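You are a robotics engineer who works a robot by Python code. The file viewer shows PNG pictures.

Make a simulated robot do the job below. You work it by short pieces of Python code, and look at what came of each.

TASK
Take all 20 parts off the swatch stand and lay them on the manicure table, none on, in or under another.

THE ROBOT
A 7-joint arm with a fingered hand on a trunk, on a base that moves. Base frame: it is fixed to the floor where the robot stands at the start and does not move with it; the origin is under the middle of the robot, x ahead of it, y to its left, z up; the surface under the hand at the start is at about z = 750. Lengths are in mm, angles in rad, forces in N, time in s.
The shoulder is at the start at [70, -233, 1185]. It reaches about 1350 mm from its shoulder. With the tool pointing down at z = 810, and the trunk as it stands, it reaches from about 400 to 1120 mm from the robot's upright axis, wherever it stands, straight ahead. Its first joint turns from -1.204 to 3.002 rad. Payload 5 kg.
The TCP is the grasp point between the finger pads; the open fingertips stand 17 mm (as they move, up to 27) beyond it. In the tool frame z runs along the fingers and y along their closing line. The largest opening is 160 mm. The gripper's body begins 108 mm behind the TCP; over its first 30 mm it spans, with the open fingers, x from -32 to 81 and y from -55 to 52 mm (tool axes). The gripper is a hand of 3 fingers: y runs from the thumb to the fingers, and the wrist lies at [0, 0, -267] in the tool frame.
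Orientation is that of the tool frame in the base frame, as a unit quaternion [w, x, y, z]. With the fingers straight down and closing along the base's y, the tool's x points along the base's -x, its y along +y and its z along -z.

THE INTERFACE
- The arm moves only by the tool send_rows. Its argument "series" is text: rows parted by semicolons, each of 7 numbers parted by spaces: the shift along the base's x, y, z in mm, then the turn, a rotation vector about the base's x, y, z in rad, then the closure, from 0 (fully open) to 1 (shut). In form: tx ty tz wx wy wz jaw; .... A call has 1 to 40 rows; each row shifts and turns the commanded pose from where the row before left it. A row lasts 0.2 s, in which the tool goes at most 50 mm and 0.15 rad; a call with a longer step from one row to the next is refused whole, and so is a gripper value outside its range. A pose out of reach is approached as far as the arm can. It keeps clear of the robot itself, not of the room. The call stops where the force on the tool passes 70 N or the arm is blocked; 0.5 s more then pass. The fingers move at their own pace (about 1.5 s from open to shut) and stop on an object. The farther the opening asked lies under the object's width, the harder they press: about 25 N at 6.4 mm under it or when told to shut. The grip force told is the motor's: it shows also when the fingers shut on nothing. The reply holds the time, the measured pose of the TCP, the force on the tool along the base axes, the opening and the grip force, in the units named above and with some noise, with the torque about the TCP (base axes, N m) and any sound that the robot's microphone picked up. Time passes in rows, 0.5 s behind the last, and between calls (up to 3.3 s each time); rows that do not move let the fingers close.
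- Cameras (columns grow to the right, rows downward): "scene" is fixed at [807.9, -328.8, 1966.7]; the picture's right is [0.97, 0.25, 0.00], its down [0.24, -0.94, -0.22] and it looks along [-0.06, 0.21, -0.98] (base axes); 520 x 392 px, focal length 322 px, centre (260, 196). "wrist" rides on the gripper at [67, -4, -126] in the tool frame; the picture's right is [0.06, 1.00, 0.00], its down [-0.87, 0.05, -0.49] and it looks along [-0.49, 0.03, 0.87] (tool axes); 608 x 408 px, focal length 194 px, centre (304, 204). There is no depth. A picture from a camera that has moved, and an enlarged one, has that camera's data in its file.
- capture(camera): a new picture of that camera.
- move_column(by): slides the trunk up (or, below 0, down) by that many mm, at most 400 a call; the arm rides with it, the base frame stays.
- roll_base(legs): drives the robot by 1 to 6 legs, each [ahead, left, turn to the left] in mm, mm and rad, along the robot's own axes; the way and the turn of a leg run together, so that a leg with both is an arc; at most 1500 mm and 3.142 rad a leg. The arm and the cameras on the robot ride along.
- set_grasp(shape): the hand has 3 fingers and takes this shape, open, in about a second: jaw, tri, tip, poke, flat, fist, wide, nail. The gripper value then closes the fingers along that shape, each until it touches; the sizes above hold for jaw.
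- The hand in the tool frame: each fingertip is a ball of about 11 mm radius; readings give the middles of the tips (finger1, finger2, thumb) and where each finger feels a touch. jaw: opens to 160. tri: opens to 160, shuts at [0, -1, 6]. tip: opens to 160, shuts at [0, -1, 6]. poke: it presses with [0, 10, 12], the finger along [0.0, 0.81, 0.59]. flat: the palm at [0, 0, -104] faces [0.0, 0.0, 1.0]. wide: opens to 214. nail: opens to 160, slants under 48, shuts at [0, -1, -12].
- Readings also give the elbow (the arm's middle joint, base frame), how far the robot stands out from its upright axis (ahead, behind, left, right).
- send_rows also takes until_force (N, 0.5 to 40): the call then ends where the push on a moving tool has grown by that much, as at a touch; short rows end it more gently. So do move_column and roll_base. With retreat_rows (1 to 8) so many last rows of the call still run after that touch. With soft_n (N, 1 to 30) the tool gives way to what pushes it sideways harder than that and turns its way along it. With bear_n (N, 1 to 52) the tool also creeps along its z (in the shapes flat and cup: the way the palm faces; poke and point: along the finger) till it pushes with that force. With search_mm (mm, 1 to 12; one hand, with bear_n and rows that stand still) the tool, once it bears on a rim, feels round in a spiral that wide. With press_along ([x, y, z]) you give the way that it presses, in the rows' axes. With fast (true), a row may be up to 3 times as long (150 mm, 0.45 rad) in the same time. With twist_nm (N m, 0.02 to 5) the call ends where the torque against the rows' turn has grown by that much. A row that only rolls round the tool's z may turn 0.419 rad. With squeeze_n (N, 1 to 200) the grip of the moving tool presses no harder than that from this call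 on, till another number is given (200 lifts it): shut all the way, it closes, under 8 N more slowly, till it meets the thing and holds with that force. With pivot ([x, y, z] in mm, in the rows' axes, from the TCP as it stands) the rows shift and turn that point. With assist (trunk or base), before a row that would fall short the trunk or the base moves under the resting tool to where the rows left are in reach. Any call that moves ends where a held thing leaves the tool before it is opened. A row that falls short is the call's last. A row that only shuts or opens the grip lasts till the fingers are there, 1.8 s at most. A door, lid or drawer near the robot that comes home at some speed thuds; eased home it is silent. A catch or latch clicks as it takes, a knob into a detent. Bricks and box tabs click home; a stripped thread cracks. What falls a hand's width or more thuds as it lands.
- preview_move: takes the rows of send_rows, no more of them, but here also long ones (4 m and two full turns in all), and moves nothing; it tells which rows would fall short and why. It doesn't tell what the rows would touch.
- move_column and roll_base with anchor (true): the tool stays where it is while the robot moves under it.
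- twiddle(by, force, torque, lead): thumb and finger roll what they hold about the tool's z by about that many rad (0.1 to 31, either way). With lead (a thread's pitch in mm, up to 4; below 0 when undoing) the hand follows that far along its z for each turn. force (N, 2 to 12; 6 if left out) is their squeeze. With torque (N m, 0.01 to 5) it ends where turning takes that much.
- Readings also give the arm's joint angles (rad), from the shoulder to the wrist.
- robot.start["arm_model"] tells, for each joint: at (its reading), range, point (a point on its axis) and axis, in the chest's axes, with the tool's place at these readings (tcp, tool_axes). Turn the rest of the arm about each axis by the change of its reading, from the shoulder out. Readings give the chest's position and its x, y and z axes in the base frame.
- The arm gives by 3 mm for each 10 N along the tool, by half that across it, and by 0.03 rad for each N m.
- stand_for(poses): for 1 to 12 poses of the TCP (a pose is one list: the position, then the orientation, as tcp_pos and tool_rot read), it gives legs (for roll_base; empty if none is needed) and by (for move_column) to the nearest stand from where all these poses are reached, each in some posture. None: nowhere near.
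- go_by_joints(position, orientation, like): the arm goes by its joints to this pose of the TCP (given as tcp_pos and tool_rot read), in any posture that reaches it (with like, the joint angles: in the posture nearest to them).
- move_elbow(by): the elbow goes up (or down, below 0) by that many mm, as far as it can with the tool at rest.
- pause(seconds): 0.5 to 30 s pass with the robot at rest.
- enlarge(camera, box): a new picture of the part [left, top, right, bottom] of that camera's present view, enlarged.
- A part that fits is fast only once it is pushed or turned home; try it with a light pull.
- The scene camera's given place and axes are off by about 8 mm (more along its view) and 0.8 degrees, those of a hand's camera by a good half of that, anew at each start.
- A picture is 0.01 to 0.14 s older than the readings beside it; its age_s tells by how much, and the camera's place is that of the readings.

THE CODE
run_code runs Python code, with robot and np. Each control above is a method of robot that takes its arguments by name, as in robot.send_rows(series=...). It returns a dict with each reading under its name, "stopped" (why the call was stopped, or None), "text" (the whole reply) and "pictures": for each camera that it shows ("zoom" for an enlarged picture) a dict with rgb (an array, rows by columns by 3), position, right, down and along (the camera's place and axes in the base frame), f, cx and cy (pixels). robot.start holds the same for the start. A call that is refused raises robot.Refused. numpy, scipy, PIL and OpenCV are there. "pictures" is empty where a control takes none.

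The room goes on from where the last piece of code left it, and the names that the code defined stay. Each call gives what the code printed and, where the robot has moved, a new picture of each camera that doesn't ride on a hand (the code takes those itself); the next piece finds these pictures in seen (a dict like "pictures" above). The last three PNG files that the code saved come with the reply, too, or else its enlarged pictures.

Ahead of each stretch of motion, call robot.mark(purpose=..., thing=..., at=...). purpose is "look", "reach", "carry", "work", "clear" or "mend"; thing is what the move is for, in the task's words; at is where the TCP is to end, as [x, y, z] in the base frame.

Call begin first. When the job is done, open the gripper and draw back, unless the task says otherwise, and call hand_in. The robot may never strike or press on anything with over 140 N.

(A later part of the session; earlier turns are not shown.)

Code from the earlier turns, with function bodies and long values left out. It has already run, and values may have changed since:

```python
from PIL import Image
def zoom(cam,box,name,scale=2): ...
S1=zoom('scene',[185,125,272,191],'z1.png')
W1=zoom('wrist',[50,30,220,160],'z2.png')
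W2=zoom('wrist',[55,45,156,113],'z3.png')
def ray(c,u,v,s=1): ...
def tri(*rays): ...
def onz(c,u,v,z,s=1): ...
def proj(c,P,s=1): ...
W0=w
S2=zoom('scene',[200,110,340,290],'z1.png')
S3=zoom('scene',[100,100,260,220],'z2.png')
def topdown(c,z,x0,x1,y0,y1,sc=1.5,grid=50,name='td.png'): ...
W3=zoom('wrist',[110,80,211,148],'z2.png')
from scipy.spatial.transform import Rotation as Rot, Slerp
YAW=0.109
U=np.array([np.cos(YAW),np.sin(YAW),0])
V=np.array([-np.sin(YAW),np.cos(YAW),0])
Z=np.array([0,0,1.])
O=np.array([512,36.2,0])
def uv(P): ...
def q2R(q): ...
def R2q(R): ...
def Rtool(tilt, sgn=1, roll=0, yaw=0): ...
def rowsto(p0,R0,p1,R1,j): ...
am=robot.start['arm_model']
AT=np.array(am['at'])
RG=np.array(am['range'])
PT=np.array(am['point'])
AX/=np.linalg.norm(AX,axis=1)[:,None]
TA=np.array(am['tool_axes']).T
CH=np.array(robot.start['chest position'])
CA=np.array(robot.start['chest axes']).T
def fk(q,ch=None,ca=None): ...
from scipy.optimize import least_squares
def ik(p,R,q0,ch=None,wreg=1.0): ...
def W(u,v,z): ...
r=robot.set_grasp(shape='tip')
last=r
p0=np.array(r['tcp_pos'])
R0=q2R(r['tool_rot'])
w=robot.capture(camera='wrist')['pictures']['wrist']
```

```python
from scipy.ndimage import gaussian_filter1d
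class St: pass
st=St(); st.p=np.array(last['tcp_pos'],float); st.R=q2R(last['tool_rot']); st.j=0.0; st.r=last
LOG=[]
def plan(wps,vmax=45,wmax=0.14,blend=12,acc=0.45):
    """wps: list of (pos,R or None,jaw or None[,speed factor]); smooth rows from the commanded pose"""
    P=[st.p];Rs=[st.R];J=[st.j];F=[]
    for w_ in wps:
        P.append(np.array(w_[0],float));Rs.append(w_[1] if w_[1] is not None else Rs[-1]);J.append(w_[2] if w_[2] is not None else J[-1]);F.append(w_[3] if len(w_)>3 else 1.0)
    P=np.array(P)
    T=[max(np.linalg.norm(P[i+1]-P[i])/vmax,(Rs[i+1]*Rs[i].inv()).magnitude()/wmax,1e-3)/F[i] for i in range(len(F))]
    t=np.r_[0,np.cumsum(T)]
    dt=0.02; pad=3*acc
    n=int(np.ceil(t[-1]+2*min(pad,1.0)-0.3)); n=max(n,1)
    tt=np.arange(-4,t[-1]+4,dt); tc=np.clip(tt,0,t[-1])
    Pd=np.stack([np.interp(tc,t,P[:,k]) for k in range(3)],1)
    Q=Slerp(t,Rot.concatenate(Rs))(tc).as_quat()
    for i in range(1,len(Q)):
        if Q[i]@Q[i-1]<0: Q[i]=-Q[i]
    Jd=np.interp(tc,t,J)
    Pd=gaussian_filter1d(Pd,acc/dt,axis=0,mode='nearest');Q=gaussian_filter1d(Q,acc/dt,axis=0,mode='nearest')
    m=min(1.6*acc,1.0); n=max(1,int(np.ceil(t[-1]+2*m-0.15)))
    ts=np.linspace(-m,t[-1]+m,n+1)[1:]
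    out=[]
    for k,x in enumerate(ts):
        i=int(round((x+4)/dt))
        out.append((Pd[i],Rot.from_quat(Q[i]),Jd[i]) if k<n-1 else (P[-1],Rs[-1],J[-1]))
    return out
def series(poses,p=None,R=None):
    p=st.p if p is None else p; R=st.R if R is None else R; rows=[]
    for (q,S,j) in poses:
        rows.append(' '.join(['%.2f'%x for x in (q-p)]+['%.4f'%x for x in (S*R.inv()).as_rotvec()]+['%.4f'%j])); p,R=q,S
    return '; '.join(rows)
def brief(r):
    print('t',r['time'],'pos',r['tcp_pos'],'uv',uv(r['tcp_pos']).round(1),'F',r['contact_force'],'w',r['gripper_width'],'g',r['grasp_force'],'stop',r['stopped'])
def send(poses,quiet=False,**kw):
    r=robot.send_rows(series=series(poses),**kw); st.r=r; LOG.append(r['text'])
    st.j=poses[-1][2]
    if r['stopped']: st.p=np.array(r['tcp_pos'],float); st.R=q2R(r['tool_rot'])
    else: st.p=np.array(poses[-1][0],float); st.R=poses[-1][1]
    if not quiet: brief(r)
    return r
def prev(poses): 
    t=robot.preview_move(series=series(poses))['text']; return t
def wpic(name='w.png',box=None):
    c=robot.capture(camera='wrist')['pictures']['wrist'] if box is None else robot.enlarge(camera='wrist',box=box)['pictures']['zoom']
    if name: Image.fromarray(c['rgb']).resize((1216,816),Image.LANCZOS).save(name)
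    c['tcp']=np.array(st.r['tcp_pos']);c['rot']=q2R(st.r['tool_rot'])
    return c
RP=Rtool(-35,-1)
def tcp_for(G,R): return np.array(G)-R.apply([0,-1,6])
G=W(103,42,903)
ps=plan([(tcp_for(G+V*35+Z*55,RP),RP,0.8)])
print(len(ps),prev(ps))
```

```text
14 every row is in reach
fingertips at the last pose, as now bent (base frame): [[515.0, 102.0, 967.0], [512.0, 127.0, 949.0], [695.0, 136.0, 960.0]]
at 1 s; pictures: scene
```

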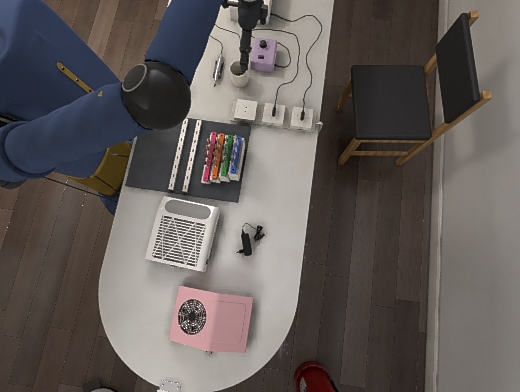

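```python
robot.mark(purpose='reach',thing='light blue swatch stick',at=list(map(float,tcp_for(G,RP))))
r=send(ps); print(r['text'])
C1=wpic('w.png'); C1z=wpic('wz.png',[204,140,404,274])
```

```text
t 4.8 pos [603.8, 128.1, 965.1] uv [101.3  81.4 965.1] F [-0.8, 0.1, -0.2] w 31.9 g 0.1 stop None
time: 4.8
tcp_pos: [603.8, 128.1, 965.1]
tool_rot: [0.199, 0.71, -0.638, 0.221]
contact_force: [-0.8, 0.1, -0.2]
ft_torque: [-0.01, 0.0, -0.03]
gripper_width: 31.9
grasp_force: 0.1
shape: tip
fingertips: [[15.0, 26.1, 5.8], [-15.5, 25.9, 5.3], [-0.1, -27.6, 3.7]]
joint angles: [2.267, -0.328, -2.115, 1.71, -1.431, 0.677, -0.009]
elbow: [484.3, -23.6, 1502.6]
joints allow a turn about the tool's z of: [2.967, 0.0]
trunk travel left (down, up): [-575.0, 365.0]
robot x, y, heading: [2.3, -0.5, 0.002]
stands out: [681.0, 280.0, 391.0, 321.0]
chest position: [4.1, 0.7, 1184.0]
chest axes: [[1.0, 0.0, -0.0039], [0.0, 1.0, 0.0], [0.0039, 0.0, 1.0]]
at 5 s; pictures: scene, w.png, wz.png
```

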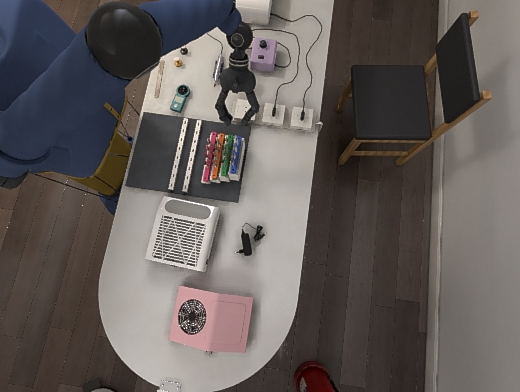

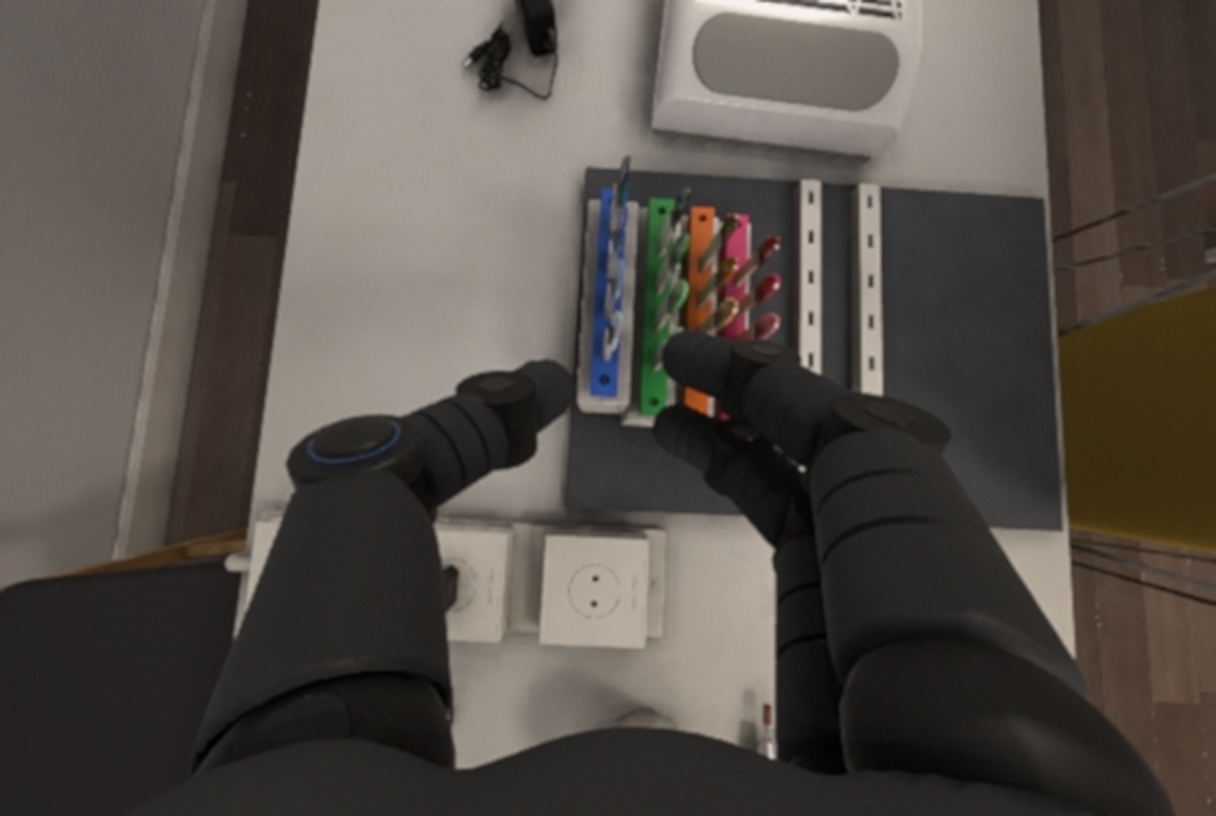

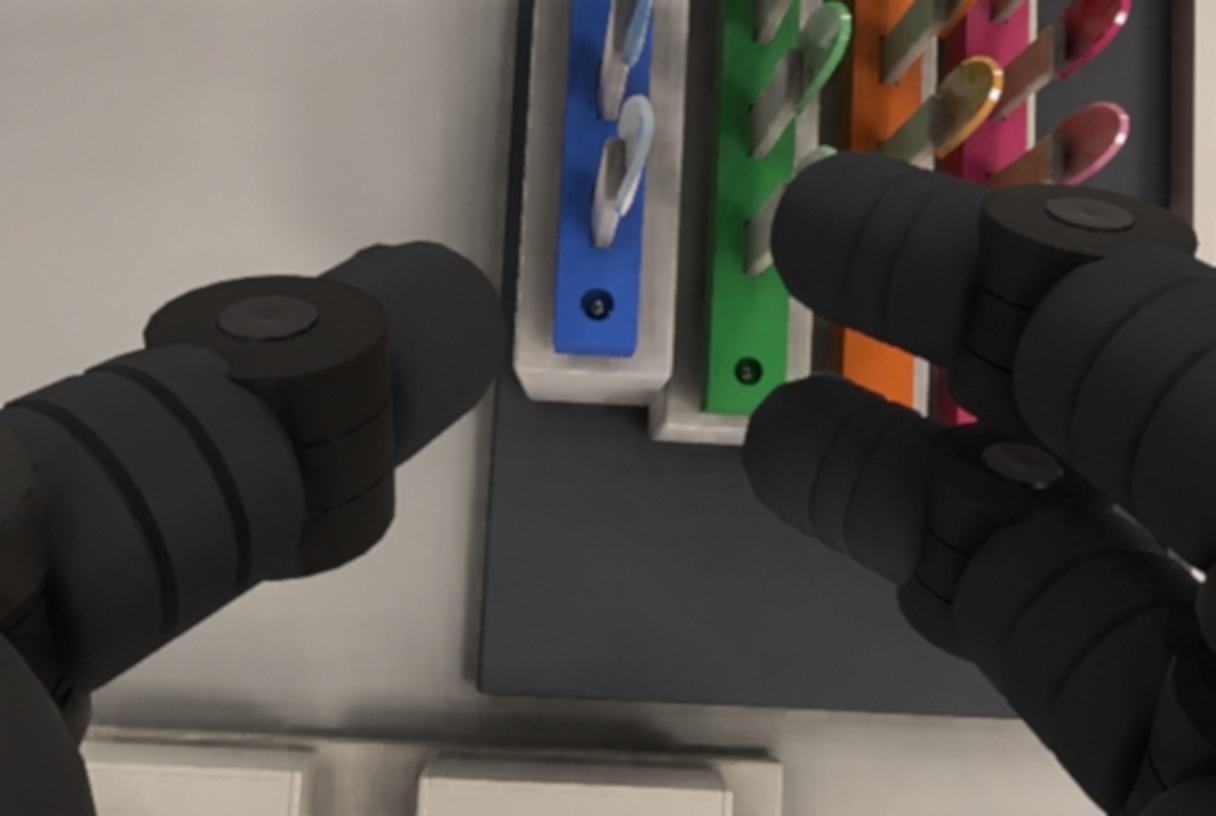

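```python
A1=wpic('z1.png',[285,70,405,150])
A2=wpic('z2.png',[285,135,405,215])
S5=zoom('scene',[195,70,282,136],'z3.png')
for z in (A1,A2,S5): print({k:v for k,v in z.items() if k not in('rgb','rot')})
```

```text
{'position': array([ 604.4,  146.1, 1106. ]), 'right': array([-0.99, -0.16,  0.04]), 'down': array([-0.16,  0.98, -0.09]), 'along': array([-0.02, -0.1 , -0.99]), 'f': 984.2, 'cx': 96.3, 'cy': 680.3, 'age_s': 0.042, 'tcp': array([603.8, 128.1, 965.1])}
{'position': array([ 604.4,  146.1, 1106. ]), 'right': array([-0.99, -0.16,  0.04]), 'down': array([-0.16,  0.98, -0.09]), 'along': array([-0.02, -0.1 , -0.99]), 'f': 984.2, 'cx': 96.3, 'cy': 350.9, 'age_s': 0.042, 'tcp': array([603.8, 128.1, 965.1])}
{'position': array([ 807.9, -328.8, 1966.7]), 'right': array([0.97, 0.25, 0.  ]), 'down': array([ 0.24, -0.94, -0.22]), 'along': array([-0.06,  0.21, -0.98]), 'f': 1913.4, 'cx': 387.7, 'cy': 748.4, 'age_s': 0.023}
at 5 s; pictures: z1.png, z2.png, z3.png
```

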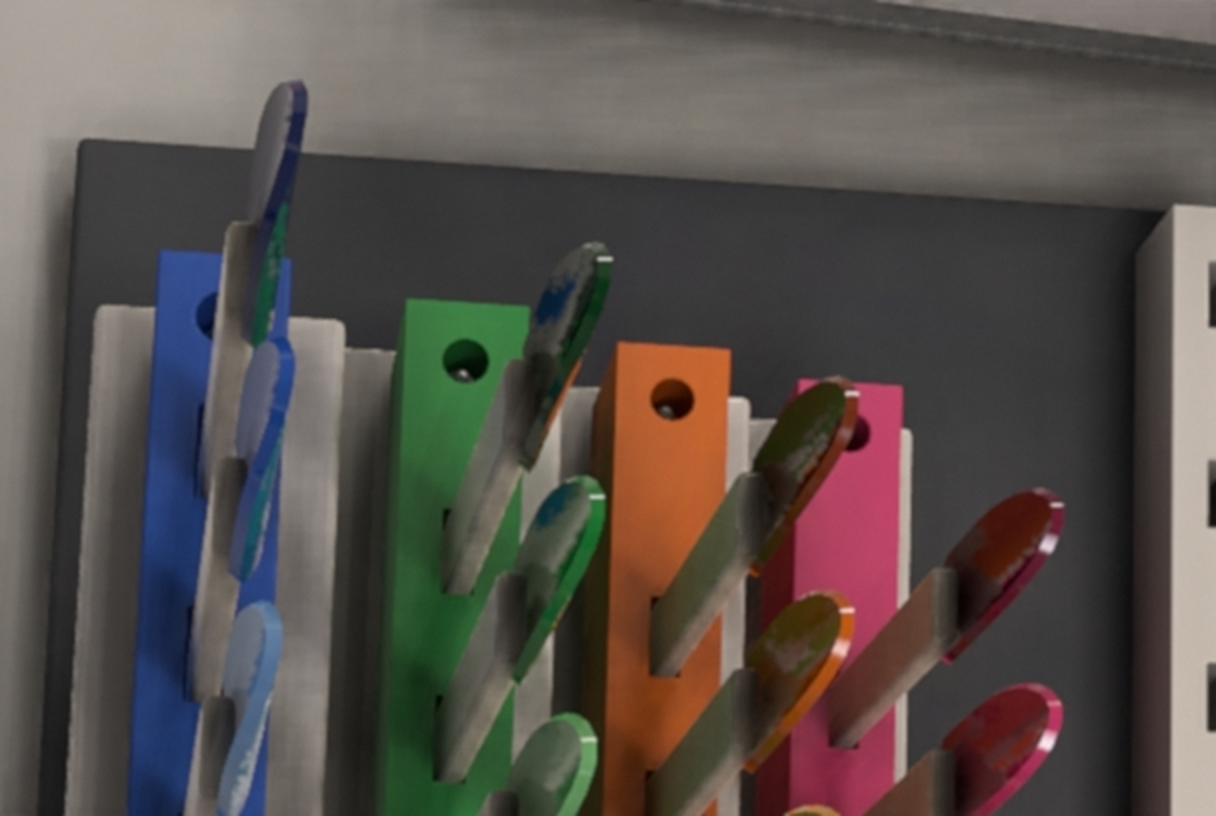

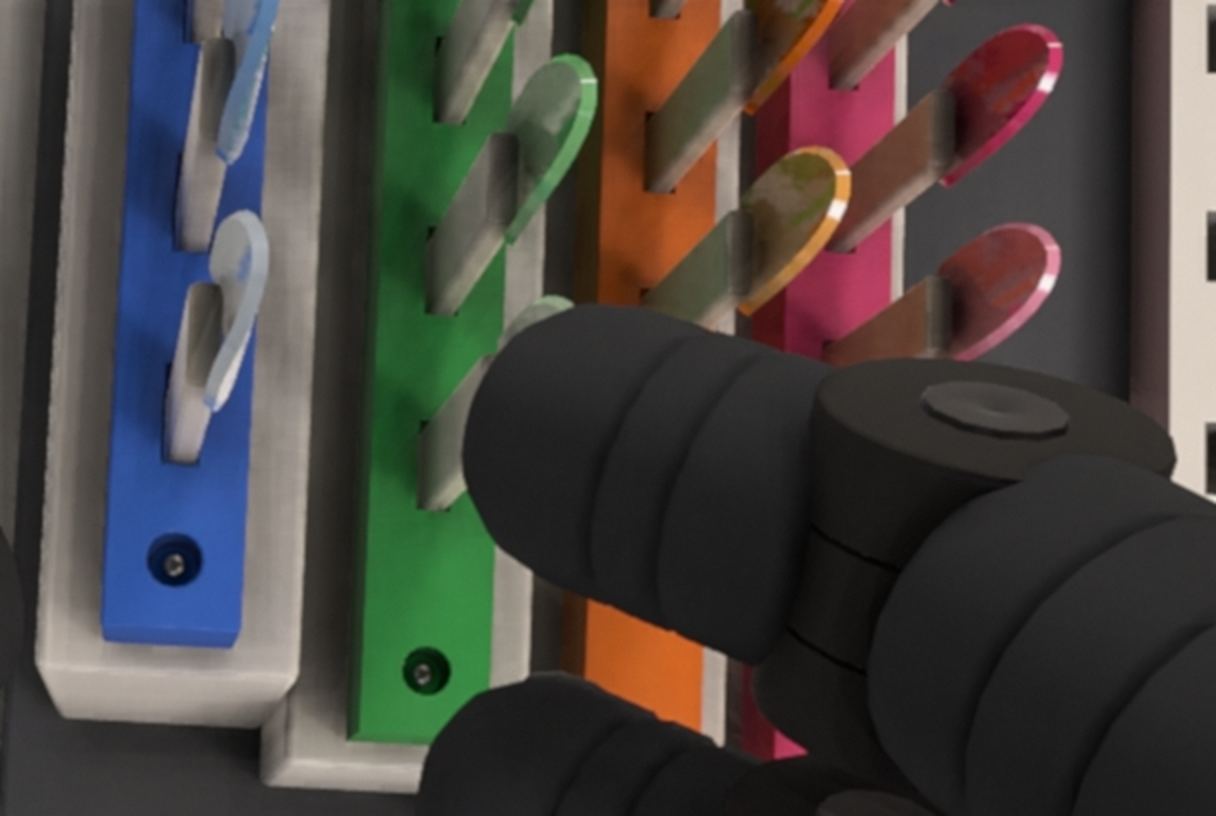

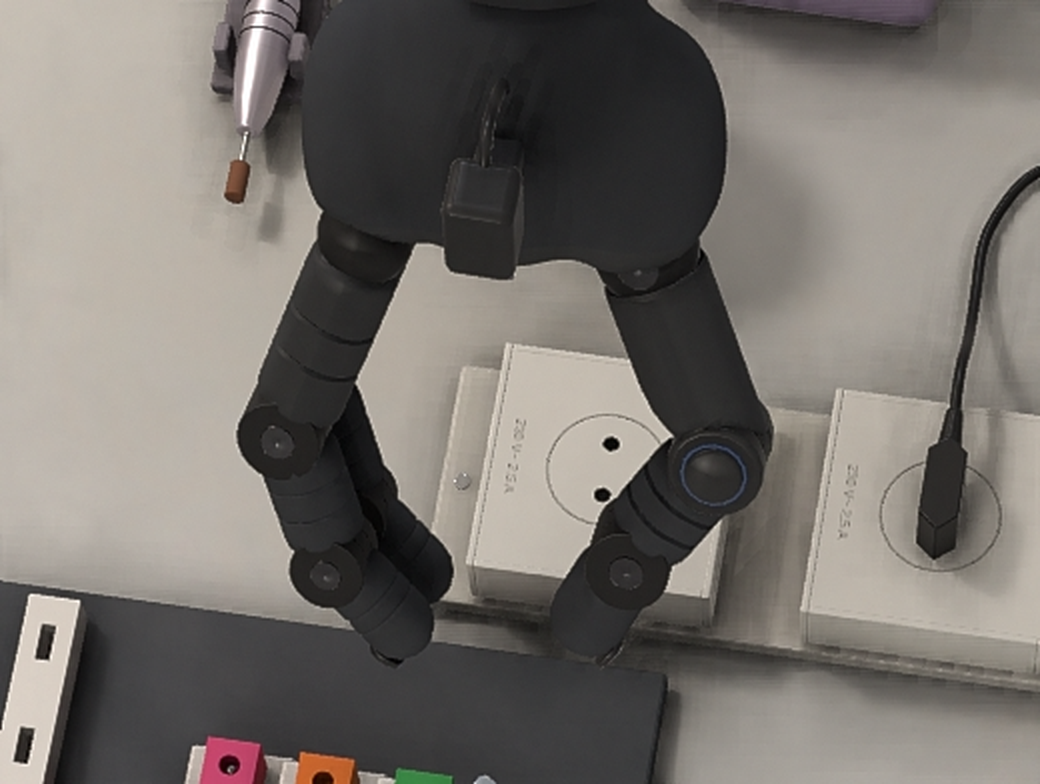

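```python
# nominal wrist mount in the tool frame
def camR(c): 
    M=np.stack([c['right'],c['down'],c['along']],1); return Rot.from_matrix(M).as_matrix()
W1['tcp']=W3['tcp']=W2['tcp']=W0['tcp']=np.array(robot.start['tcp_pos']);W1['rot']=W3['rot']=W2['rot']=W0['rot']=q2R(robot.start['tool_rot'])
for c in (W1,C1):
    print(c['rot'].inv().apply(c['position']-c['tcp']), (c['rot'].as_matrix().T@camR(c)).T.round(4).tolist())
MP=C1['rot'].inv().apply(C1['position']-C1['tcp']); MR=C1['rot'].as_matrix().T@camR(C1)
def fix(c,x):
    R=camR(c); d=x[0:6] if 'tcp' in c else x[6:12]
    R2=R@Rot.from_rotvec(d[3:]*0.01).as_matrix()
    o=dict(c); o['position']=np.array(c['position'])+R@d[:3]; o['right'],o['down'],o['along']=R2[:,0],R2[:,1],R2[:,2]; return o
# stand model: x[12:] = ox,oy,oz(pink top),yaw*100,pitch u,pitch z,half len pink,hole inset,half width,stick pitch,tip height,tip u
def SM(x,u,v,z):
    y=x[15]/100; return np.array([x[12]+np.cos(y)*u-np.sin(y)*v,x[13]+np.sin(y)*u+np.cos(y)*v,x[14]+z])
def pt(x,k):
    pu,pz,hl,ins,hw,sp,th,tu,dl=x[16:25]; t,i=k[0],k[1]; L=hl-dl*i
    if t=='h': return SM(x,pu*i,k[2]*(L-ins),pz*i)
    if t=='c': return SM(x,pu*i+k[2]*hw,k[3]*L,pz*i)
    if t=='t': return SM(x,pu*i+tu,(2.5-k[2])*sp,pz*i+th)
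OBS=[(S1,('h',0,1),348,111),(S1,('h',0,-1),246,633),(S1,('h',1,1),442,127),(S1,('h',1,-1),352,600),(S1,('h',2,1),538,144),(S1,('h',2,-1),461,566),(S1,('h',3,1),640,162),(S1,('h',3,-1),574,531),
(S1,('c',0,-1,1),326,84),(S1,('c',0,1,1),381,90),(S1,('c',0,-1,-1),217,654),(S1,('c',0,1,-1),274,660),
(W1,('h',0,1),891,208),(W1,('h',0,-1),255,247),(W1,('h',1,1),858,360),(W1,('h',2,1),824,512),(W1,('h',3,1),791,664),(W1,('c',0,-1,1),914,170),(W1,('c',0,1,1),940,251),(W1,('c',0,-1,-1),207,211),(W1,('c',0,1,-1),244,288),
(W3,('h',1,1),779,88),(W3,('h',2,1),715,378),(W3,('h',3,1),651,670),(W3,('c',2,-1,1),754,307),(W3,('c',2,1,1),799,444),(W3,('c',3,-1,1),690,604),(W3,('c',3,1,1),733,732),
(A1,('h',2,-1),465,360),(A1,('h',1,-1),672,399),(A1,('c',3,1,-1),160,251),(A1,('c',2,1,-1),407,299),(A1,('c',2,-1,-1),531,305),(A1,('c',1,1,-1),618,342),(A1,('c',1,-1,-1),731,349),(A1,('c',0,1,-1),798,379),(A1,('c',0,-1,-1),903,385),
(A2,('h',3,1),175,560),(A2,('h',2,1),426,671),(A2,('c',3,1,1),103,626),(A2,('c',3,-1,1),238,631)]
TOBS=[(S1,('t',0,1),283,160),(S1,('t',0,2),264,243),(S1,('t',0,3),248,326),(S1,('t',0,4),231,410),(S1,('t',1,1),384,149),(S1,('t',2,1),491,137),(S1,('t',3,1),602,123),(S1,('t',3,4),554,389),
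(W2,('t',0,1),775,106),(W2,('t',0,2),550,121),(W2,('t',0,3),325,136),(W2,('t',0,4),102,150),(W2,('t',1,1),777,452),(W2,('t',1,4),102,490),(W3,('t',2,1),115,378),(W3,('t',3,1),115,728),
(A1,('t',2,4),603,270),(A1,('t',0,4),1055,512),(A1,('t',0,3),1054,711),(A1,('t',1,4),852,403),(A2,('t',0,1+1),1052,262),(A2,('t',2,2),589,92),(A2,('t',3,1),258,250)]
ft1=np.array(r['fingertips']); ft0=np.array(robot.start['fingertips'])
SIL=[(C1z,ft1[0],[(773,225),(779,268),(800,302),(785,187),(810,163)]),(C1z,ft1[1],[(744,450),(752,490),(775,515),(755,410),(785,383)]),(C1z,ft1[2],[(504,320),(497,280),(470,253),(495,370),(470,405)]),
(W0,ft0[2],[(404,380),(395,358),(372,348)]),(W0,ft0[0],[(832,370),(840,348),(860,339)]),(W0,ft0[1],[(809,440),(815,420),(830,412)]),
(S5,ft1[0],[(434,622),(428,645),(408,657)]),(S5,ft1[2],[(551,615),(558,640),(578,654)]),(S5,ft1[1],[(453,572),(447,592)])]
S5tcp=(np.array(r['tcp_pos']),q2R(r['tool_rot']))
def res(x,det=False):
    out=[];cache={}
    def F(c):
        if id(c) not in cache: cache[id(c)]=fix(c,x)
        return cache[id(c)]
    for lst,sg in ((OBS,0.35),(TOBS,1.0)):
        for c,k,u,v in lst:
            cc=F(c);P=pt(x,k);dep=(P-cc['position'])@cc['along']
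            e=(proj(cc,P,2)-[u,v])/2/cc['f']*dep; out+=list(e/sg)
            if det: print(k,e.round(1),end='; ')
    for c,f_,ps_ in SIL:
        cc=F(c);T,Rr=(c['tcp'],c['rot']) if 'tcp' in c else S5tcp;P=T+Rr.apply(f_)
        for u,v in ps_:
            p,d=ray(cc,u,v,2);e=np.linalg.norm(np.cross(P-p,d))-x[25]; out.append(e/0.7)
            if det: print(round(e,1),end=' ')
    out+=list(x[0:3]/3)+list(x[3:6]/0.6)+list(x[6:9]/8)+list(x[9:12]/1.2)+[(x[25]-11)/0.5]
    return np.array(out)
x0=np.r_[np.zeros(12),512,36,788,10.9,36,21,100,9,9,27.5,69,-3,10,11]
sol=least_squares(res,x0,loss='soft_l1');X=sol.x;res(X,True);print();print(X[:12]);print(X[12:])
print('sd',np.sqrt(np.diag(np.linalg.inv(sol.jac.T@sol.jac))))
```

```text
[  67.15   -2.4  -125.67] [[0.0638, 0.998, 0.0003], [-0.8687, 0.0556, -0.4923], [-0.4913, 0.0312, 0.8705]]
[  65.35   -2.43 -126.1 ] [[0.061, 0.9981, -0.0007], [-0.8719, 0.0529, -0.4867], [-0.4858, 0.0303, 0.8736]]
('h', 0, 1) [ 0.3 -0. ]; ('h', 0, -1) [ 0.3 -0.3]; ('h', 1, 1) [-0.   0.1]; ('h', 1, -1) [ 0.2 -0.3]; ('h', 2, 1) [0.3 0.1]; ('h', 2, -1) [ 0.3 -0.4]; ('h', 3, 1) [-0.1 -0.1]; ('h', 3, -1) [ 0.3 -0.5]; ('c', 0, -1, 1) [ 0.4 -0.3]; ('c', 0, 1, 1) [-0.4  0.1]; ('c', 0, -1, -1) [-0.7  0. ]; ('c', 0, 1, -1) [-1.5  0.6]; ('h', 0, 1) [0.4 1. ]; ('h', 0, -1) [ 0.1 -0. ]; ('h', 1, 1) [0.2 0.4]; ('h', 2, 1) [0.2 0. ]; ('h', 3, 1) [-0.2 -0. ]; ('c', 0, -1, 1) [-0.4 -0.1]; ('c', 0, 1, 1) [-1.5 -0.6]; ('c', 0, -1, -1) [-0.5 -0.4]; ('c', 0, 1, -1) [ 0.2 -0.4]; ('h', 1, 1) [0.3 0.4]; ('h', 2, 1) [0.2 0.1]; ('h', 3, 1) [-0.1 -0.1]; ('c', 2, -1, 1) [-0.2 -0.1]; ('c', 2, 1, 1) [-0.  -0.1]; ('c', 3, -1, 1) [-0.5 -0.5]; ('c', 3, 1, 1) [ 0.2 -0.2]; ('h', 2, -1) [0.2 0.1]; ('h', 1, -1) [ 0.  -0.1]; ('c', 3, 1, -1) [-0.  -0.3]; ('c', 2, 1, -1) [0.1 0. ];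 ('c', 2, -1, -1) [-0.2  0.4]; ('c', 1, 1, -1) [-0.1 -0.1]; ('c', 1, -1, -1) [-0.2  0.1]; ('c', 0, 1, -1) [-0.  -0.1]; ('c', 0, -1, -1) [-0.1  0.1]; ('h', 3, 1) [-0.   0.2]; ('h', 2, 1) [0.1 0.4]; ('c', 3, 1, 1) [-0.3  0. ]; ('c', 3, -1, 1) [0.4 0.4]; ('t', 0, 1) [-2.5  2.4]; ('t', 0, 2) [-1.6  2.2]; ('t', 0, 3) [-1.8  2.3]; ('t', 0, 4) [-1.7  2.3]; ('t', 1, 1) [-1.7  2.1]; ('t', 2, 1) [-1.5  2. ]; ('t', 3, 1) [-1.3  2.3]; ('t', 3, 4) [-1.1  1.7]; ('t', 0, 1) [0.  1.3]; ('t', 0, 2) [0.  1.1]; ('t', 0, 3) [0.1 0.8]; ('t', 0, 4) [0.1 0.7]; ('t', 1, 1) [-0.1  0.9]; ('t', 1, 4) [-0.2  0.6]; ('t', 2, 1) [0.2 0.8]; ('t', 3, 1) [0.3 0.7]; ('t', 2, 4) [ 0.1 -1.5]; ('t', 0, 4) [ 0.6 -0.8]; ('t', 0, 3) [ 0.5 -0.5]; ('t', 1, 4) [ 0.1 -1.2]; ('t', 0, 2) [ 0.5 -1.2]; ('t', 2, 2) [-0.2 -1. ]; ('t', 3, 1) [-0.3 -0.2]; 0.5 0.4 0.4 0.4 -0.2 0.2 0.1 -0.5 0.3 -0.1 -0.2 0.6 0.3 -0.3 0.0 0.3 0.0 -0.7 -0.2 0.5 -0.1 -0.8 -0.9 -1.1 -0.1 0.3 -0.6 0.2 0.7 0.6 -0.5 0.1 
[-5.   -0.32  2.34  0.03 -0.51 -0.28 -2.53  0.75  1.16  0.23 -0.09 -0.55]
[511.8   34.09 795.75  10.75  35.27  21.4   98.46   8.65   8.79  27.35  65.05  -5.06   9.92  11.23]
sd [0.3  0.54 0.81 0.27 0.09 0.27 3.81 3.72 4.12 0.34 0.3  0.28 0.5  0.76 1.4  0.28 0.14 0.19 0.33 0.16 0.1  0.26 0.49 0.34 0.08 0.2 ]
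at 5 s; pictures: none, as the robot has not moved
```

```python
def setframe(X):
    global O,U,V,YAW,ZP,PU,PZ,SP
    YAW=X[15]/100;U=np.array([np.cos(YAW),np.sin(YAW),0]);V=np.array([-np.sin(YAW),np.cos(YAW),0]);O=np.array([X[12],X[13],0]);ZP=X[14];PU=X[16];PZ=X[17];SP=X[21]
setframe(X)
def onplane(c,u,v,n,d,s=2):
    p,dd=ray(fix(c,X),u,v,s); t=(d-(p-O)@n)/(dd@n); return uv(p+t*dd)-[0,0,ZP]
v1=1.5*SP
print('slot b1',[uv(onz(fix(A2,X),*p,ZP+3*PZ,2)) for p in [(163,461),(198,463),(166,364)]])
print('slot g2',[uv(onz(fix(A2,X),*p,ZP+2*PZ,2)) for p in [(427,314),(459,316),(429,227)]])
print('stemtop -V',onplane(W2,936,203,V,v1-5.5),onplane(W2,928,175,V,v1-5.5),'+V',onplane(W2,985,203,V,v1+5.5))
print('nail bottom',onplane(W2,1033,175,V,v1+7),'nail top',onplane(W2,768,108,V,v1-3))
print('pink2 outline',[onplane(A2,*p,U,-4.5) for p in [(948,186),(1000,150),(1040,105),(1062,60),(1050,30),(1020,25)]])
print('pink2 stem top',[onplane(A2,*p,U,2) for p in [(933,88),(933,165)]])
print('tri nailbottom b1',tri(ray(fix(A2,X),213,408,2),ray(fix(W3,X),378,690,2)))
print('tri stemtop g2..',uv(tri(ray(fix(A2,X),189,284,2),ray(fix(W3,X),285,733,2))[0])-[0,0,ZP])
# mat corner, table
print('mat corner',uv(tri(ray(fix(A1,X),80,140,2),ray(fix(S3,X),898,666,2))[0]))
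print('mat corner2',uv(tri(ray(fix(C1z,X),481,691,2),ray(fix(S3,X),978,175,2))[0]))
print('stand base corner',uv(tri(ray(fix(A2,X),64,717,2),ray(fix(W3,X),1091,668,2))[0]))
print('adapter plug',uv(tri(ray(fix(C1,X),464,67,2),ray(fix(S2,X),503,533,2))[0]))
print('collector corner',uv(tri(ray(fix(C1,X),654,95,2),ray(fix(S2,X),303,428,2))[0]), 'oval end',uv(tri(ray(fix(C1,X),693,55,2),ray(fix(S2,X),261,447,2))[0]))
# finger joints in tool frame
def ontool(c,u,v,xx):
    p,d=ray(fix(c,X),u,v,2);T,Rr=S5tcp;p=Rr.inv().apply(p-T);d=Rr.inv().apply(d);return p+d*(xx-p[0])/d[0]
for n,a,b in [('f dist',(324,575),(762,348)),('f mid',(277,441),(893,415)),('t dist',(625,573),(497,384)),('t mid',(713,474),(354,437))]:
    P,e=tri(ray(fix(S5,X),*a,2),ray(fix(C1,X),*b,2));print(n,S5tcp[1].inv().apply(P-S5tcp[0]),e)
print('edge',[uv(onz(fix(C1,X),*p,750,2)) for p in [(318,2),(290,220),(256,500)]])
print('socket',[uv(onz(fix(C1,X),*p,753,2)) for p in [(256,510),(665,529)]])
```

```text
slot b1 [array([107.97,  47.38, 859.96]), array([103.56,  47.37, 859.96]), array([108.26,  34.91, 859.96])]
slot g2 [array([ 72.51,  19.85, 838.56]), array([ 68.06,  19.86, 838.56]), array([ 72.74,   7.47, 838.56])]
stemtop -V [-0.52 35.53 36.42] [-3.52 35.53 35.91] +V [ 0.76 46.53 43.  ]
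nail bottom [-3.17 48.03 34.28] nail top [-6.57 38.03 61.66]
pink2 outline [array([-4.5 , -7.25, 32.12]), array([-4.5 , -5.98, 49.46]), array([-4.5 , -7.49, 61.38]), array([ -4.5 , -10.99,  67.46]), array([ -4.5 , -16.55,  64.02]), array([ -4.5 , -21.25,  55.18])]
pink2 stem top [array([  2.  , -17.46,  42.17]), array([ 2.  , -6.03, 42.61])]
tri nailbottom b1 (array([608.4 ,  93.39, 894.31]), [0.7, 0.7])
tri stemtop g2.. [106.26  35.87 100.79]
mat corner [ 133.12 -156.28  763.18]
mat corner2 [131.77 154.77 769.09]
stand base corner [122.63  72.25 764.27]
adapter plug [ 255.6  -253.83  758.44]
collector corner [  76.04 -196.31  802.33] oval end [  46.93 -219.82  817.24]
f dist [ 25.04  43.07 -10.76] [1.3, 1.3]
f mid [ 25.27  57.27 -49.92] [0.0, 0.0]
t dist [ 11.27 -38.16 -17.26] [0.3, 0.3]
t mid [ 13.76 -60.54 -52.22] [0.4, 0.4]
edge [array([ 407.73, -320.63,  750.  ]), array([405.69, -92.89, 750.  ]), array([401.73, 164.11, 750.  ])]
socket [array([398.1 , 171.99, 753.  ]), array([ 43.91, 171.82, 753.  ])]
at 5 s; pictures: none, as the robot has not moved
```

```python
RP=Rtool(-35,-1); ZT=RP.apply([0,0,1])
def Gs(i,k): return W(PU*i-0.7,(2.5-k)*SP,ZP+PZ*i+41)
JO=1-18/160
for i in (0,3):
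  for k in (1,4):
    for dz in (0,60,110):
        q,e=ik(tcp_for(Gs(i,k)+Z*dz,RP),RP,np.array(r['joint angles']));print(i,k,dz,round(e,1),np.minimum(q-RG[:,0],RG[:,1]-q).min().round(2),end=' | ')
    print()
RL=Rtool(42,-1,roll=-16); print('lean',RL.apply([0,0,-1])@U)
for u,v in [(362,100),(222,100),(187,-86),(362,-86)]:
    q,e=ik(tcp_for(W(u,v,770),RL),RL,np.array([1.3,0.4,-1.5,1.6,-1,0.2,-0.5]));print(q,round(e,1))
robot.mark(purpose='reach',thing='light blue swatch stick',at=list(map(float,tcp_for(Gs(3,1),RP))))
ps=plan([(tcp_for(Gs(3,1)-ZT*32,RP),RP,JO,0.5)])
r=send(ps);print(r['fingertips'],r['joint angles'],st.p,r['tool_rot'],R2q(RP))
B1=wpic('z1.png',[260,130,380,210]); B2=wpic('z2.png',[250,50,400,150])
```

```text
0 1 0 0.0 0.06 | 0 1 60 0.0 0.08 | 0 1 110 0.0 0.11 | 
0 4 0 0.0 0.18 | 0 4 60 0.0 0.2 | 0 4 110 0.0 0.22 | 
3 1 0 0.0 0.07 | 3 1 60 0.0 0.08 | 3 1 110 0.0 0.09 | 
3 4 0 0.0 0.19 | 3 4 60 0.0 0.2 | 3 4 110 0.0 0.21 | 
lean -0.2048384746836744
[ 1.32  0.44 -1.49  1.53 -0.8   0.04 -0.78] 0.0
[ 1.25  0.56 -1.47  1.89 -0.8  -0.15 -0.65] 0.0
[ 1.2   0.89 -1.41  2.   -0.81  0.01 -0.8 ] 0.0
[ 1.33  0.68 -1.49  1.56 -0.82  0.21 -0.91] 0.0
t 5.9 pos [606.4, 108.7, 932.2] uv [102.1  64.  932.2] F [0.2, -0.9, -0.4] w 19.1 g 0.1 stop None
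[[15.2, 19.1, 6.3], [-15.4, 19.0, 5.9], [0.7, -20.6, 3.7]] [2.26, -0.33, -2.178, 1.752, -1.339, 0.654, 0.045] [608.58 107.72 932.09] [0.2, 0.71, -0.638, 0.222] [np.float64(0.20089976486334274), np.float64(0.7096386659349048), np.float64(-0.6371726500365694), np.float64(0.22374821191097305)]
at 6 s; pictures: scene, z1.png, z2.png
```

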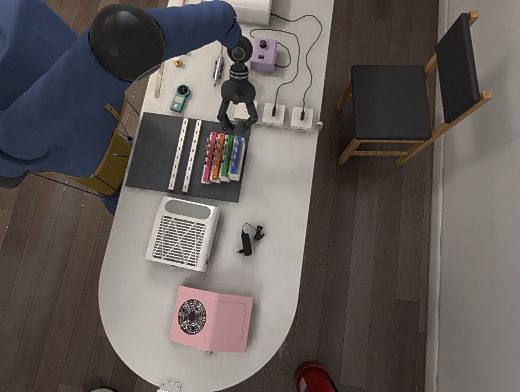

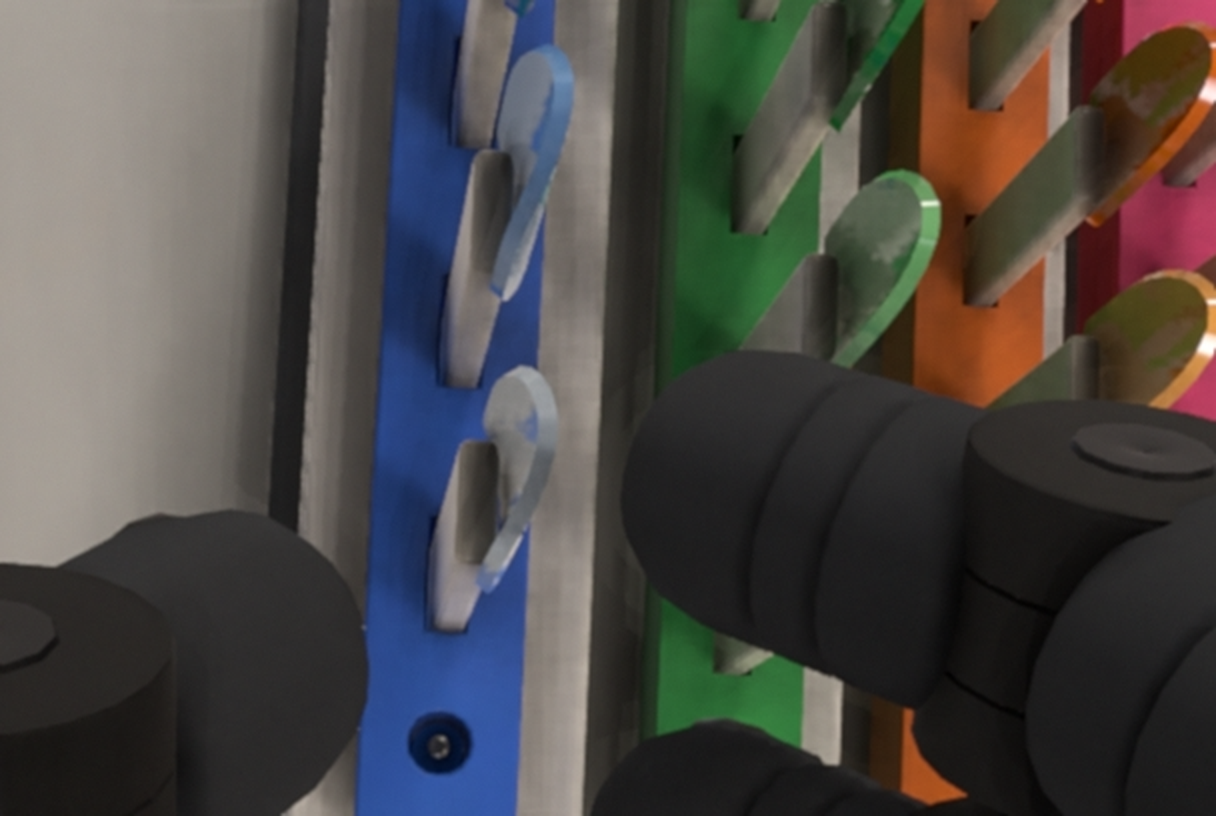

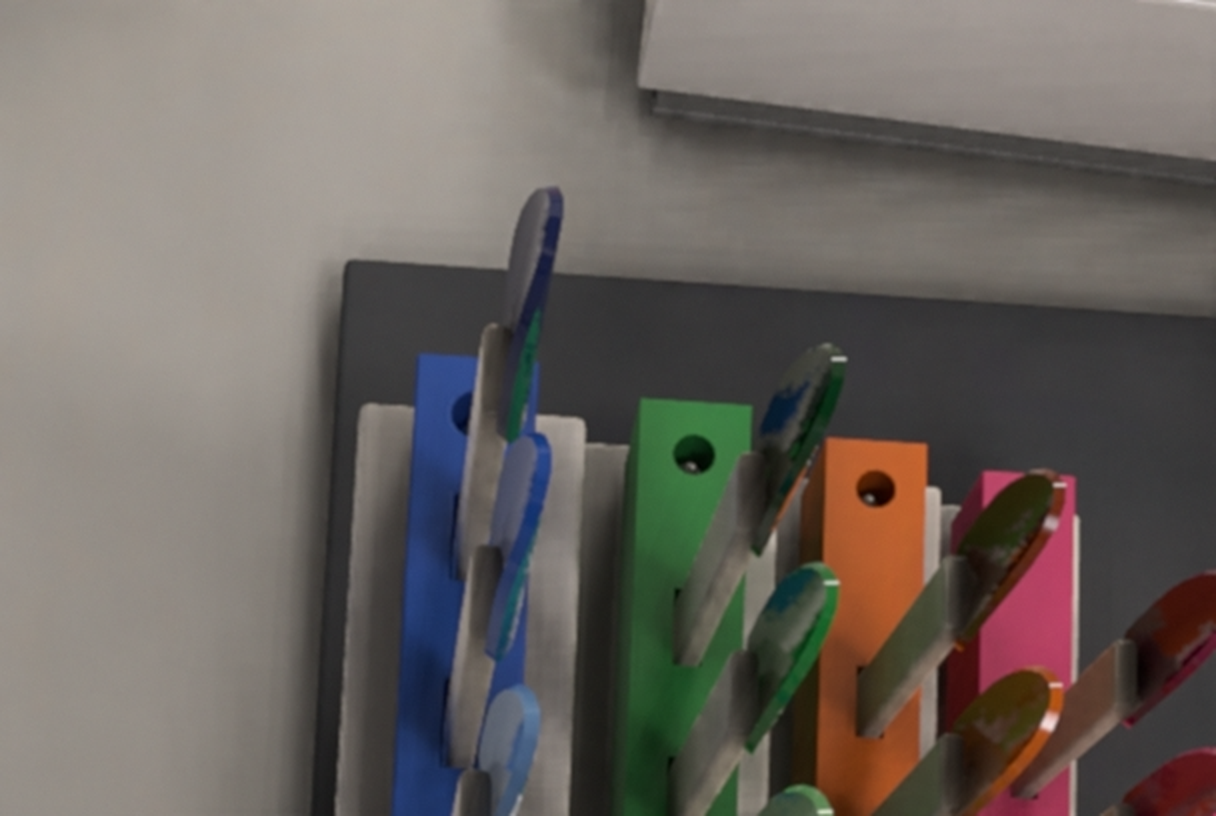

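```python
for c in (W1,C1,B1):
    print(c['rot'].inv().apply(c['position']-c['tcp']), (c['rot'].as_matrix().T@camR(c)).T.round(4).tolist())
_pt=pt
def pt(x,k):
    if k[0]=='s': # slot corner: row, stick, su, sv
        return SM(x,x[16]*k[1]+k[3]*x[26],(2.5-k[2])*x[21]+k[4]*x[27],x[17]*k[1])
    if k[0]=='e': # stem top corner on +U side
        return SM(x,x[16]*k[1]+2,(2.5-k[2])*x[21]+k[3]*5.7,x[17]*k[1]+x[28])
    return _pt(x,k)
OBS+=[(B1,('h',3,1),439,742),(B1,('s',3,1,1,1),424,630),(B1,('s',3,1,-1,1),467,633),(B1,('s',3,1,1,-1),432,517),(B1,('s',3,2,1,1),438,386),(B1,('s',3,2,-1,1),480,388),(B1,('s',2,3,1,1),731,232),(B1,('s',2,3,-1,1),768,234),(B1,('s',2,3,1,-1),734,135),(B1,('s',1,3,1,1),964,305),(B1,('s',1,3,-1,1),997,307),(B1,('s',1,3,1,-1),964,215),(B1,('s',2,1,1,1),713,672),(B1,('s',2,1,-1,1),750,674),
(B2,('h',2,-1),694,454),(B2,('h',1,-1),875,488),(B2,('c',3,1,-1),418,353),(B2,('c',2,1,-1),641,398),(B2,('c',2,-1,-1),753,405),(B2,('c',1,1,-1),827,436),(B2,('c',1,-1,-1),928,444),(B2,('c',0,1,-1),984,470),(B2,('c',0,-1,-1),1075,476),
(A2,('s',3,1,1,1),163,461),(A2,('s',3,1,-1,1),198,463),(A2,('s',2,2,1,1),427,314),(A2,('s',2,2,1,-1),429,227),(W3,('s',2,1,1,1),565,403),(W3,('s',2,1,1,-1),482,407)]
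TOBS=TOBS[:16]+[(B1,('e',3,1,-1),460,441),(B1,('e',3,1,1),455,562),(B1,('e',3,2,-1),475,150),(B1,('e',2,2,-1),807,253),(A2,('e',0,2+1,-1),933,88),(W2,('e',0,1,-1),936,203),(W2,('e',0,1,1),985,203)]
TOBS=[t for t in TOBS if not (t[0] is A2)]
ft2=np.array(r['fingertips'])
SIL+=[(B1,ft2[0],[(622,490),(632,545),(665,595),(640,420),(690,372)]),(B1,ft2[2],[(368,670),(355,610),(310,545),(350,745),(310,795)]),(B1,ft2[1],[(594,805),(615,765),(660,737)])]
sol=least_squares(res,np.r_[X[:26],2.2,6.2,42],loss='soft_l1');X=sol.x;res(X,True);print();print(X[:12]);print(X[12:])
setframe(X)
print('now',uv(r['tcp_pos']),'cmd',uv(st.p),'want',uv(tcp_for(Gs(3,1)-ZT*32,RP)))
```

```text
[  67.15   -2.4  -125.67] [[0.0638, 0.998, 0.0003], [-0.8687, 0.0556, -0.4923], [-0.4913, 0.0312, 0.8705]]
[  65.35   -2.43 -126.1 ] [[0.061, 0.9981, -0.0007], [-0.8719, 0.0529, -0.4867], [-0.4858, 0.0303, 0.8736]]
[  66.64   -3.58 -126.72] [[0.0612, 0.9981, 0.0001], [-0.8693, 0.0534, -0.4913], [-0.4904, 0.03, 0.871]]
('h', 0, 1) [ 0.3 -0. ]; ('h', 0, -1) [ 0.4 -0.2]; ('h', 1, 1) [0.  0.1]; ('h', 1, -1) [ 0.2 -0.4]; ('h', 2, 1) [0.2 0. ]; ('h', 2, -1) [ 0.3 -0.6]; ('h', 3, 1) [-0.1 -0.1]; ('h', 3, -1) [ 0.2 -0.9]; ('c', 0, -1, 1) [ 0.5 -0.3]; ('c', 0, 1, 1) [-0.3  0.2]; ('c', 0, -1, -1) [-0.7  0. ]; ('c', 0, 1, -1) [-1.5  0.7]; ('h', 0, 1) [0.4 0.7]; ('h', 0, -1) [ 0.4 -0.2]; ('h', 1, 1) [0.2 0.2]; ('h', 2, 1) [ 0.2 -0. ]; ('h', 3, 1) [-0.2 -0. ]; ('c', 0, -1, 1) [-0.5 -0.2]; ('c', 0, 1, 1) [-1.5 -0.9]; ('c', 0, -1, -1) [-0.2 -0.5]; ('c', 0, 1, -1) [ 0.6 -0.7]; ('h', 1, 1) [0.3 0.2]; ('h', 2, 1) [0.2 0.1]; ('h', 3, 1) [-0.1 -0.1]; ('c', 2, -1, 1) [-0.3 -0.1]; ('c', 2, 1, 1) [-0.1 -0.2]; ('c', 3, -1, 1) [-0.6 -0.4]; ('c', 3, 1, 1) [ 0.2 -0.3]; ('h', 2, -1) [-0.   0.6]; ('h', 1, -1) [-0.3  0.3]; ('c', 3, 1, -1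) [-0.1  0.5]; ('c', 2, 1, -1) [-0.1  0.6]; ('c', 2, -1, -1) [-0.5  0.9]; ('c', 1, 1, -1) [-0.4  0.3]; ('c', 1, -1, -1) [-0.5  0.4]; ('c', 0, 1, -1) [-0.4  0.1]; ('c', 0, -1, -1) [-0.6  0.2]; ('h', 3, 1) [-0.1  0.3]; ('h', 2, 1) [-0.2  0.4]; ('c', 3, 1, 1) [-0.3  0. ]; ('c', 3, -1, 1) [0.3 0.4]; ('h', 3, 1) [0.2 0.2]; ('s', 3, 1, 1, 1) [ 0.2 -0.1]; ('s', 3, 1, -1, 1) [ 0.  -0.2]; ('s', 3, 1, 1, -1) [ 0. -0.]; ('s', 3, 2, 1, 1) [ 0.1 -0.2]; ('s', 3, 2, -1, 1) [-0.  -0.1]; ('s', 2, 3, 1, 1) [0.1 0. ]; ('s', 2, 3, -1, 1) [-0.  0.]; ('s', 2, 3, 1, -1) [ 0.2 -0.1]; ('s', 1, 3, 1, 1) [-0.  -0.1]; ('s', 1, 3, -1, 1) [-0.  -0.1]; ('s', 1, 3, 1, -1) [ 0.4 -0.1]; ('s', 2, 1, 1, 1) [ 0.1 -0.1]; ('s', 2, 1, -1, 1) [ 0.1 -0.1]; ('h', 2, -1) [ 0.4 -0.5]; ('h', 1, -1) [ 0.5 -0.8]; ('c', 3, 1, -1) [ 0.2 -0.4]; ('c', 2, 1, -1) [ 0.4 -0.5]; ('c', 2, -1, -1) [ 0.1 -0.4]; ('c', 1, 1, -1) [ 0.3 -0.6]; ('c', 1, -1, -1) [ 0.2 -0.8]; ('c', 0, 1, -1) [ 0.2 -1.1]; ('c', 0, -1, -1) [ 0.4 -1. ]; ('s', 3, 1, 1, 1) [-0.2  0.3]; ('s', 3, 1, -1, 1) [-0.1  0.3]; ('s', 2, 2, 1, 1) [-0.5  0.4]; ('s', 2, 2, 1, -1) [-0.3  0.4]; ('s', 2, 1, 1, 1) [0.3 0.1]; ('s', 2, 1, 1, -1) [0.  0.1]; ('t', 0, 1) [-2.7  2.1]; ('t', 0, 2) [-1.9  1.9]; ('t', 0, 3) [-2.1  1.9]; ('t', 0, 4) [-2.   1.9]; ('t', 1, 1) [-1.9  1.7]; ('t', 2, 1) [-1.8  1.4]; ('t', 3, 1) [-1.5  1.7]; ('t', 3, 4) [-1.4  1.2]; ('t', 0, 1) [-0.4  1.5]; ('t', 0, 2) [-0.4  1.3]; ('t', 0, 3) [-0.3  1. ]; ('t', 0, 4) [-0.3  0.9]; ('t', 1, 1) [-0.5  1.2]; ('t', 1, 4) [-0.5  1. ]; ('t', 2, 1) [-0.   1.3]; ('t', 3, 1) [0.2 1.4]; ('e', 3, 1, -1) [-1.4 -0.7]; ('e', 3, 1, 1) [-1.6 -0.3]; ('e', 3, 2, -1) [-1.4 -0.9]; ('e', 2, 2, -1) [-1.2 -0.9]; ('e', 0, 1, -1) [-1.1  2.9]; ('e', 0, 1, 1) [3.7 2.3]; 0.0 -0.2 -0.2 0.2 -0.1 -0.2 -0.3 -0.8 0.1 -0.0 0.2 1.2 1.1 -0.2 -0.1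 0.2 0.6 0.4 -0.9 0.0 -0.1 -1.4 -1.6 -1.4 0.0 0.1 -0.9 0.4 0.8 0.5 -0.3 0.1 1.1 0.9 0.6 0.9 0.1 -1.2 -1.4 -1.0 -0.5 0.3 0.8 0.8 -0.1 
[-4.46 -1.99  1.15 -0.84 -0.64  0.26 -5.33 -1.15  5.17  0.14  0.03 -0.12]
[511.4   35.48 794.94  10.26  35.17  21.68  98.19   8.6    8.75  27.26  65.98  -5.2    9.99  11.14   2.24   6.22  39.4 ]
now [102.    63.11 932.2 ] cmd [104.06  61.92 932.09] want [103.71  62.68 932.12]
at 6 s; pictures: none, as the robot has not moved
```

```python
def Gs(i,k): return W(PU*i-0.2,(2.5-k)*SP-0.5,ZP+PZ*i+40.5)
ps=plan([(tcp_for(Gs(3,1),RP),RP,JO,0.4)])
r=send(ps,until_force=5);print(r['text'],uv(st.p))
D1=wpic('z1.png',[260,140,380,220]); D2=zoom('scene',[195,90,282,156],'z2.png')
```

```text
t 7.6 pos [607.9, 90.2, 906.4] uv [101.6  44.6 906.4] F [-0.7, -0.5, -0.1] w 18.0 g 0.1 stop None
time: 7.6
tcp_pos: [607.9, 90.2, 906.4]
tool_rot: [0.2, 0.71, -0.638, 0.221]
contact_force: [-0.7, -0.5, -0.1]
ft_torque: [-0.02, 0.03, 0.01]
gripper_width: 18.0
grasp_force: 0.1
shape: tip
fingertips: [[15.2, 19.1, 6.3], [-15.4, 19.0, 5.9], [0.4, -20.9, 5.2]]
joint angles: [2.22, -0.311, -2.201, 1.78, -1.319, 0.604, 0.075]
elbow: [501.6, -33.2, 1485.2]
joints allow a turn about the tool's z of: [2.967, -0.349]
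trunk travel left (down, up): [-575.0, 365.0]
robot x, y, heading: [2.3, -0.5, 0.002]
stands out: [682.0, 280.0, 353.0, 320.0]
chest position: [6.1, 0.6, 1184.6]
chest axes: [[1.0, 0.0, -0.0042], [0.0, 1.0, 0.0002], [0.0042, -0.0002, 1.0]] [104.31  43.82 905.41]
at 8 s; pictures: scene, z1.png, z2.png
```

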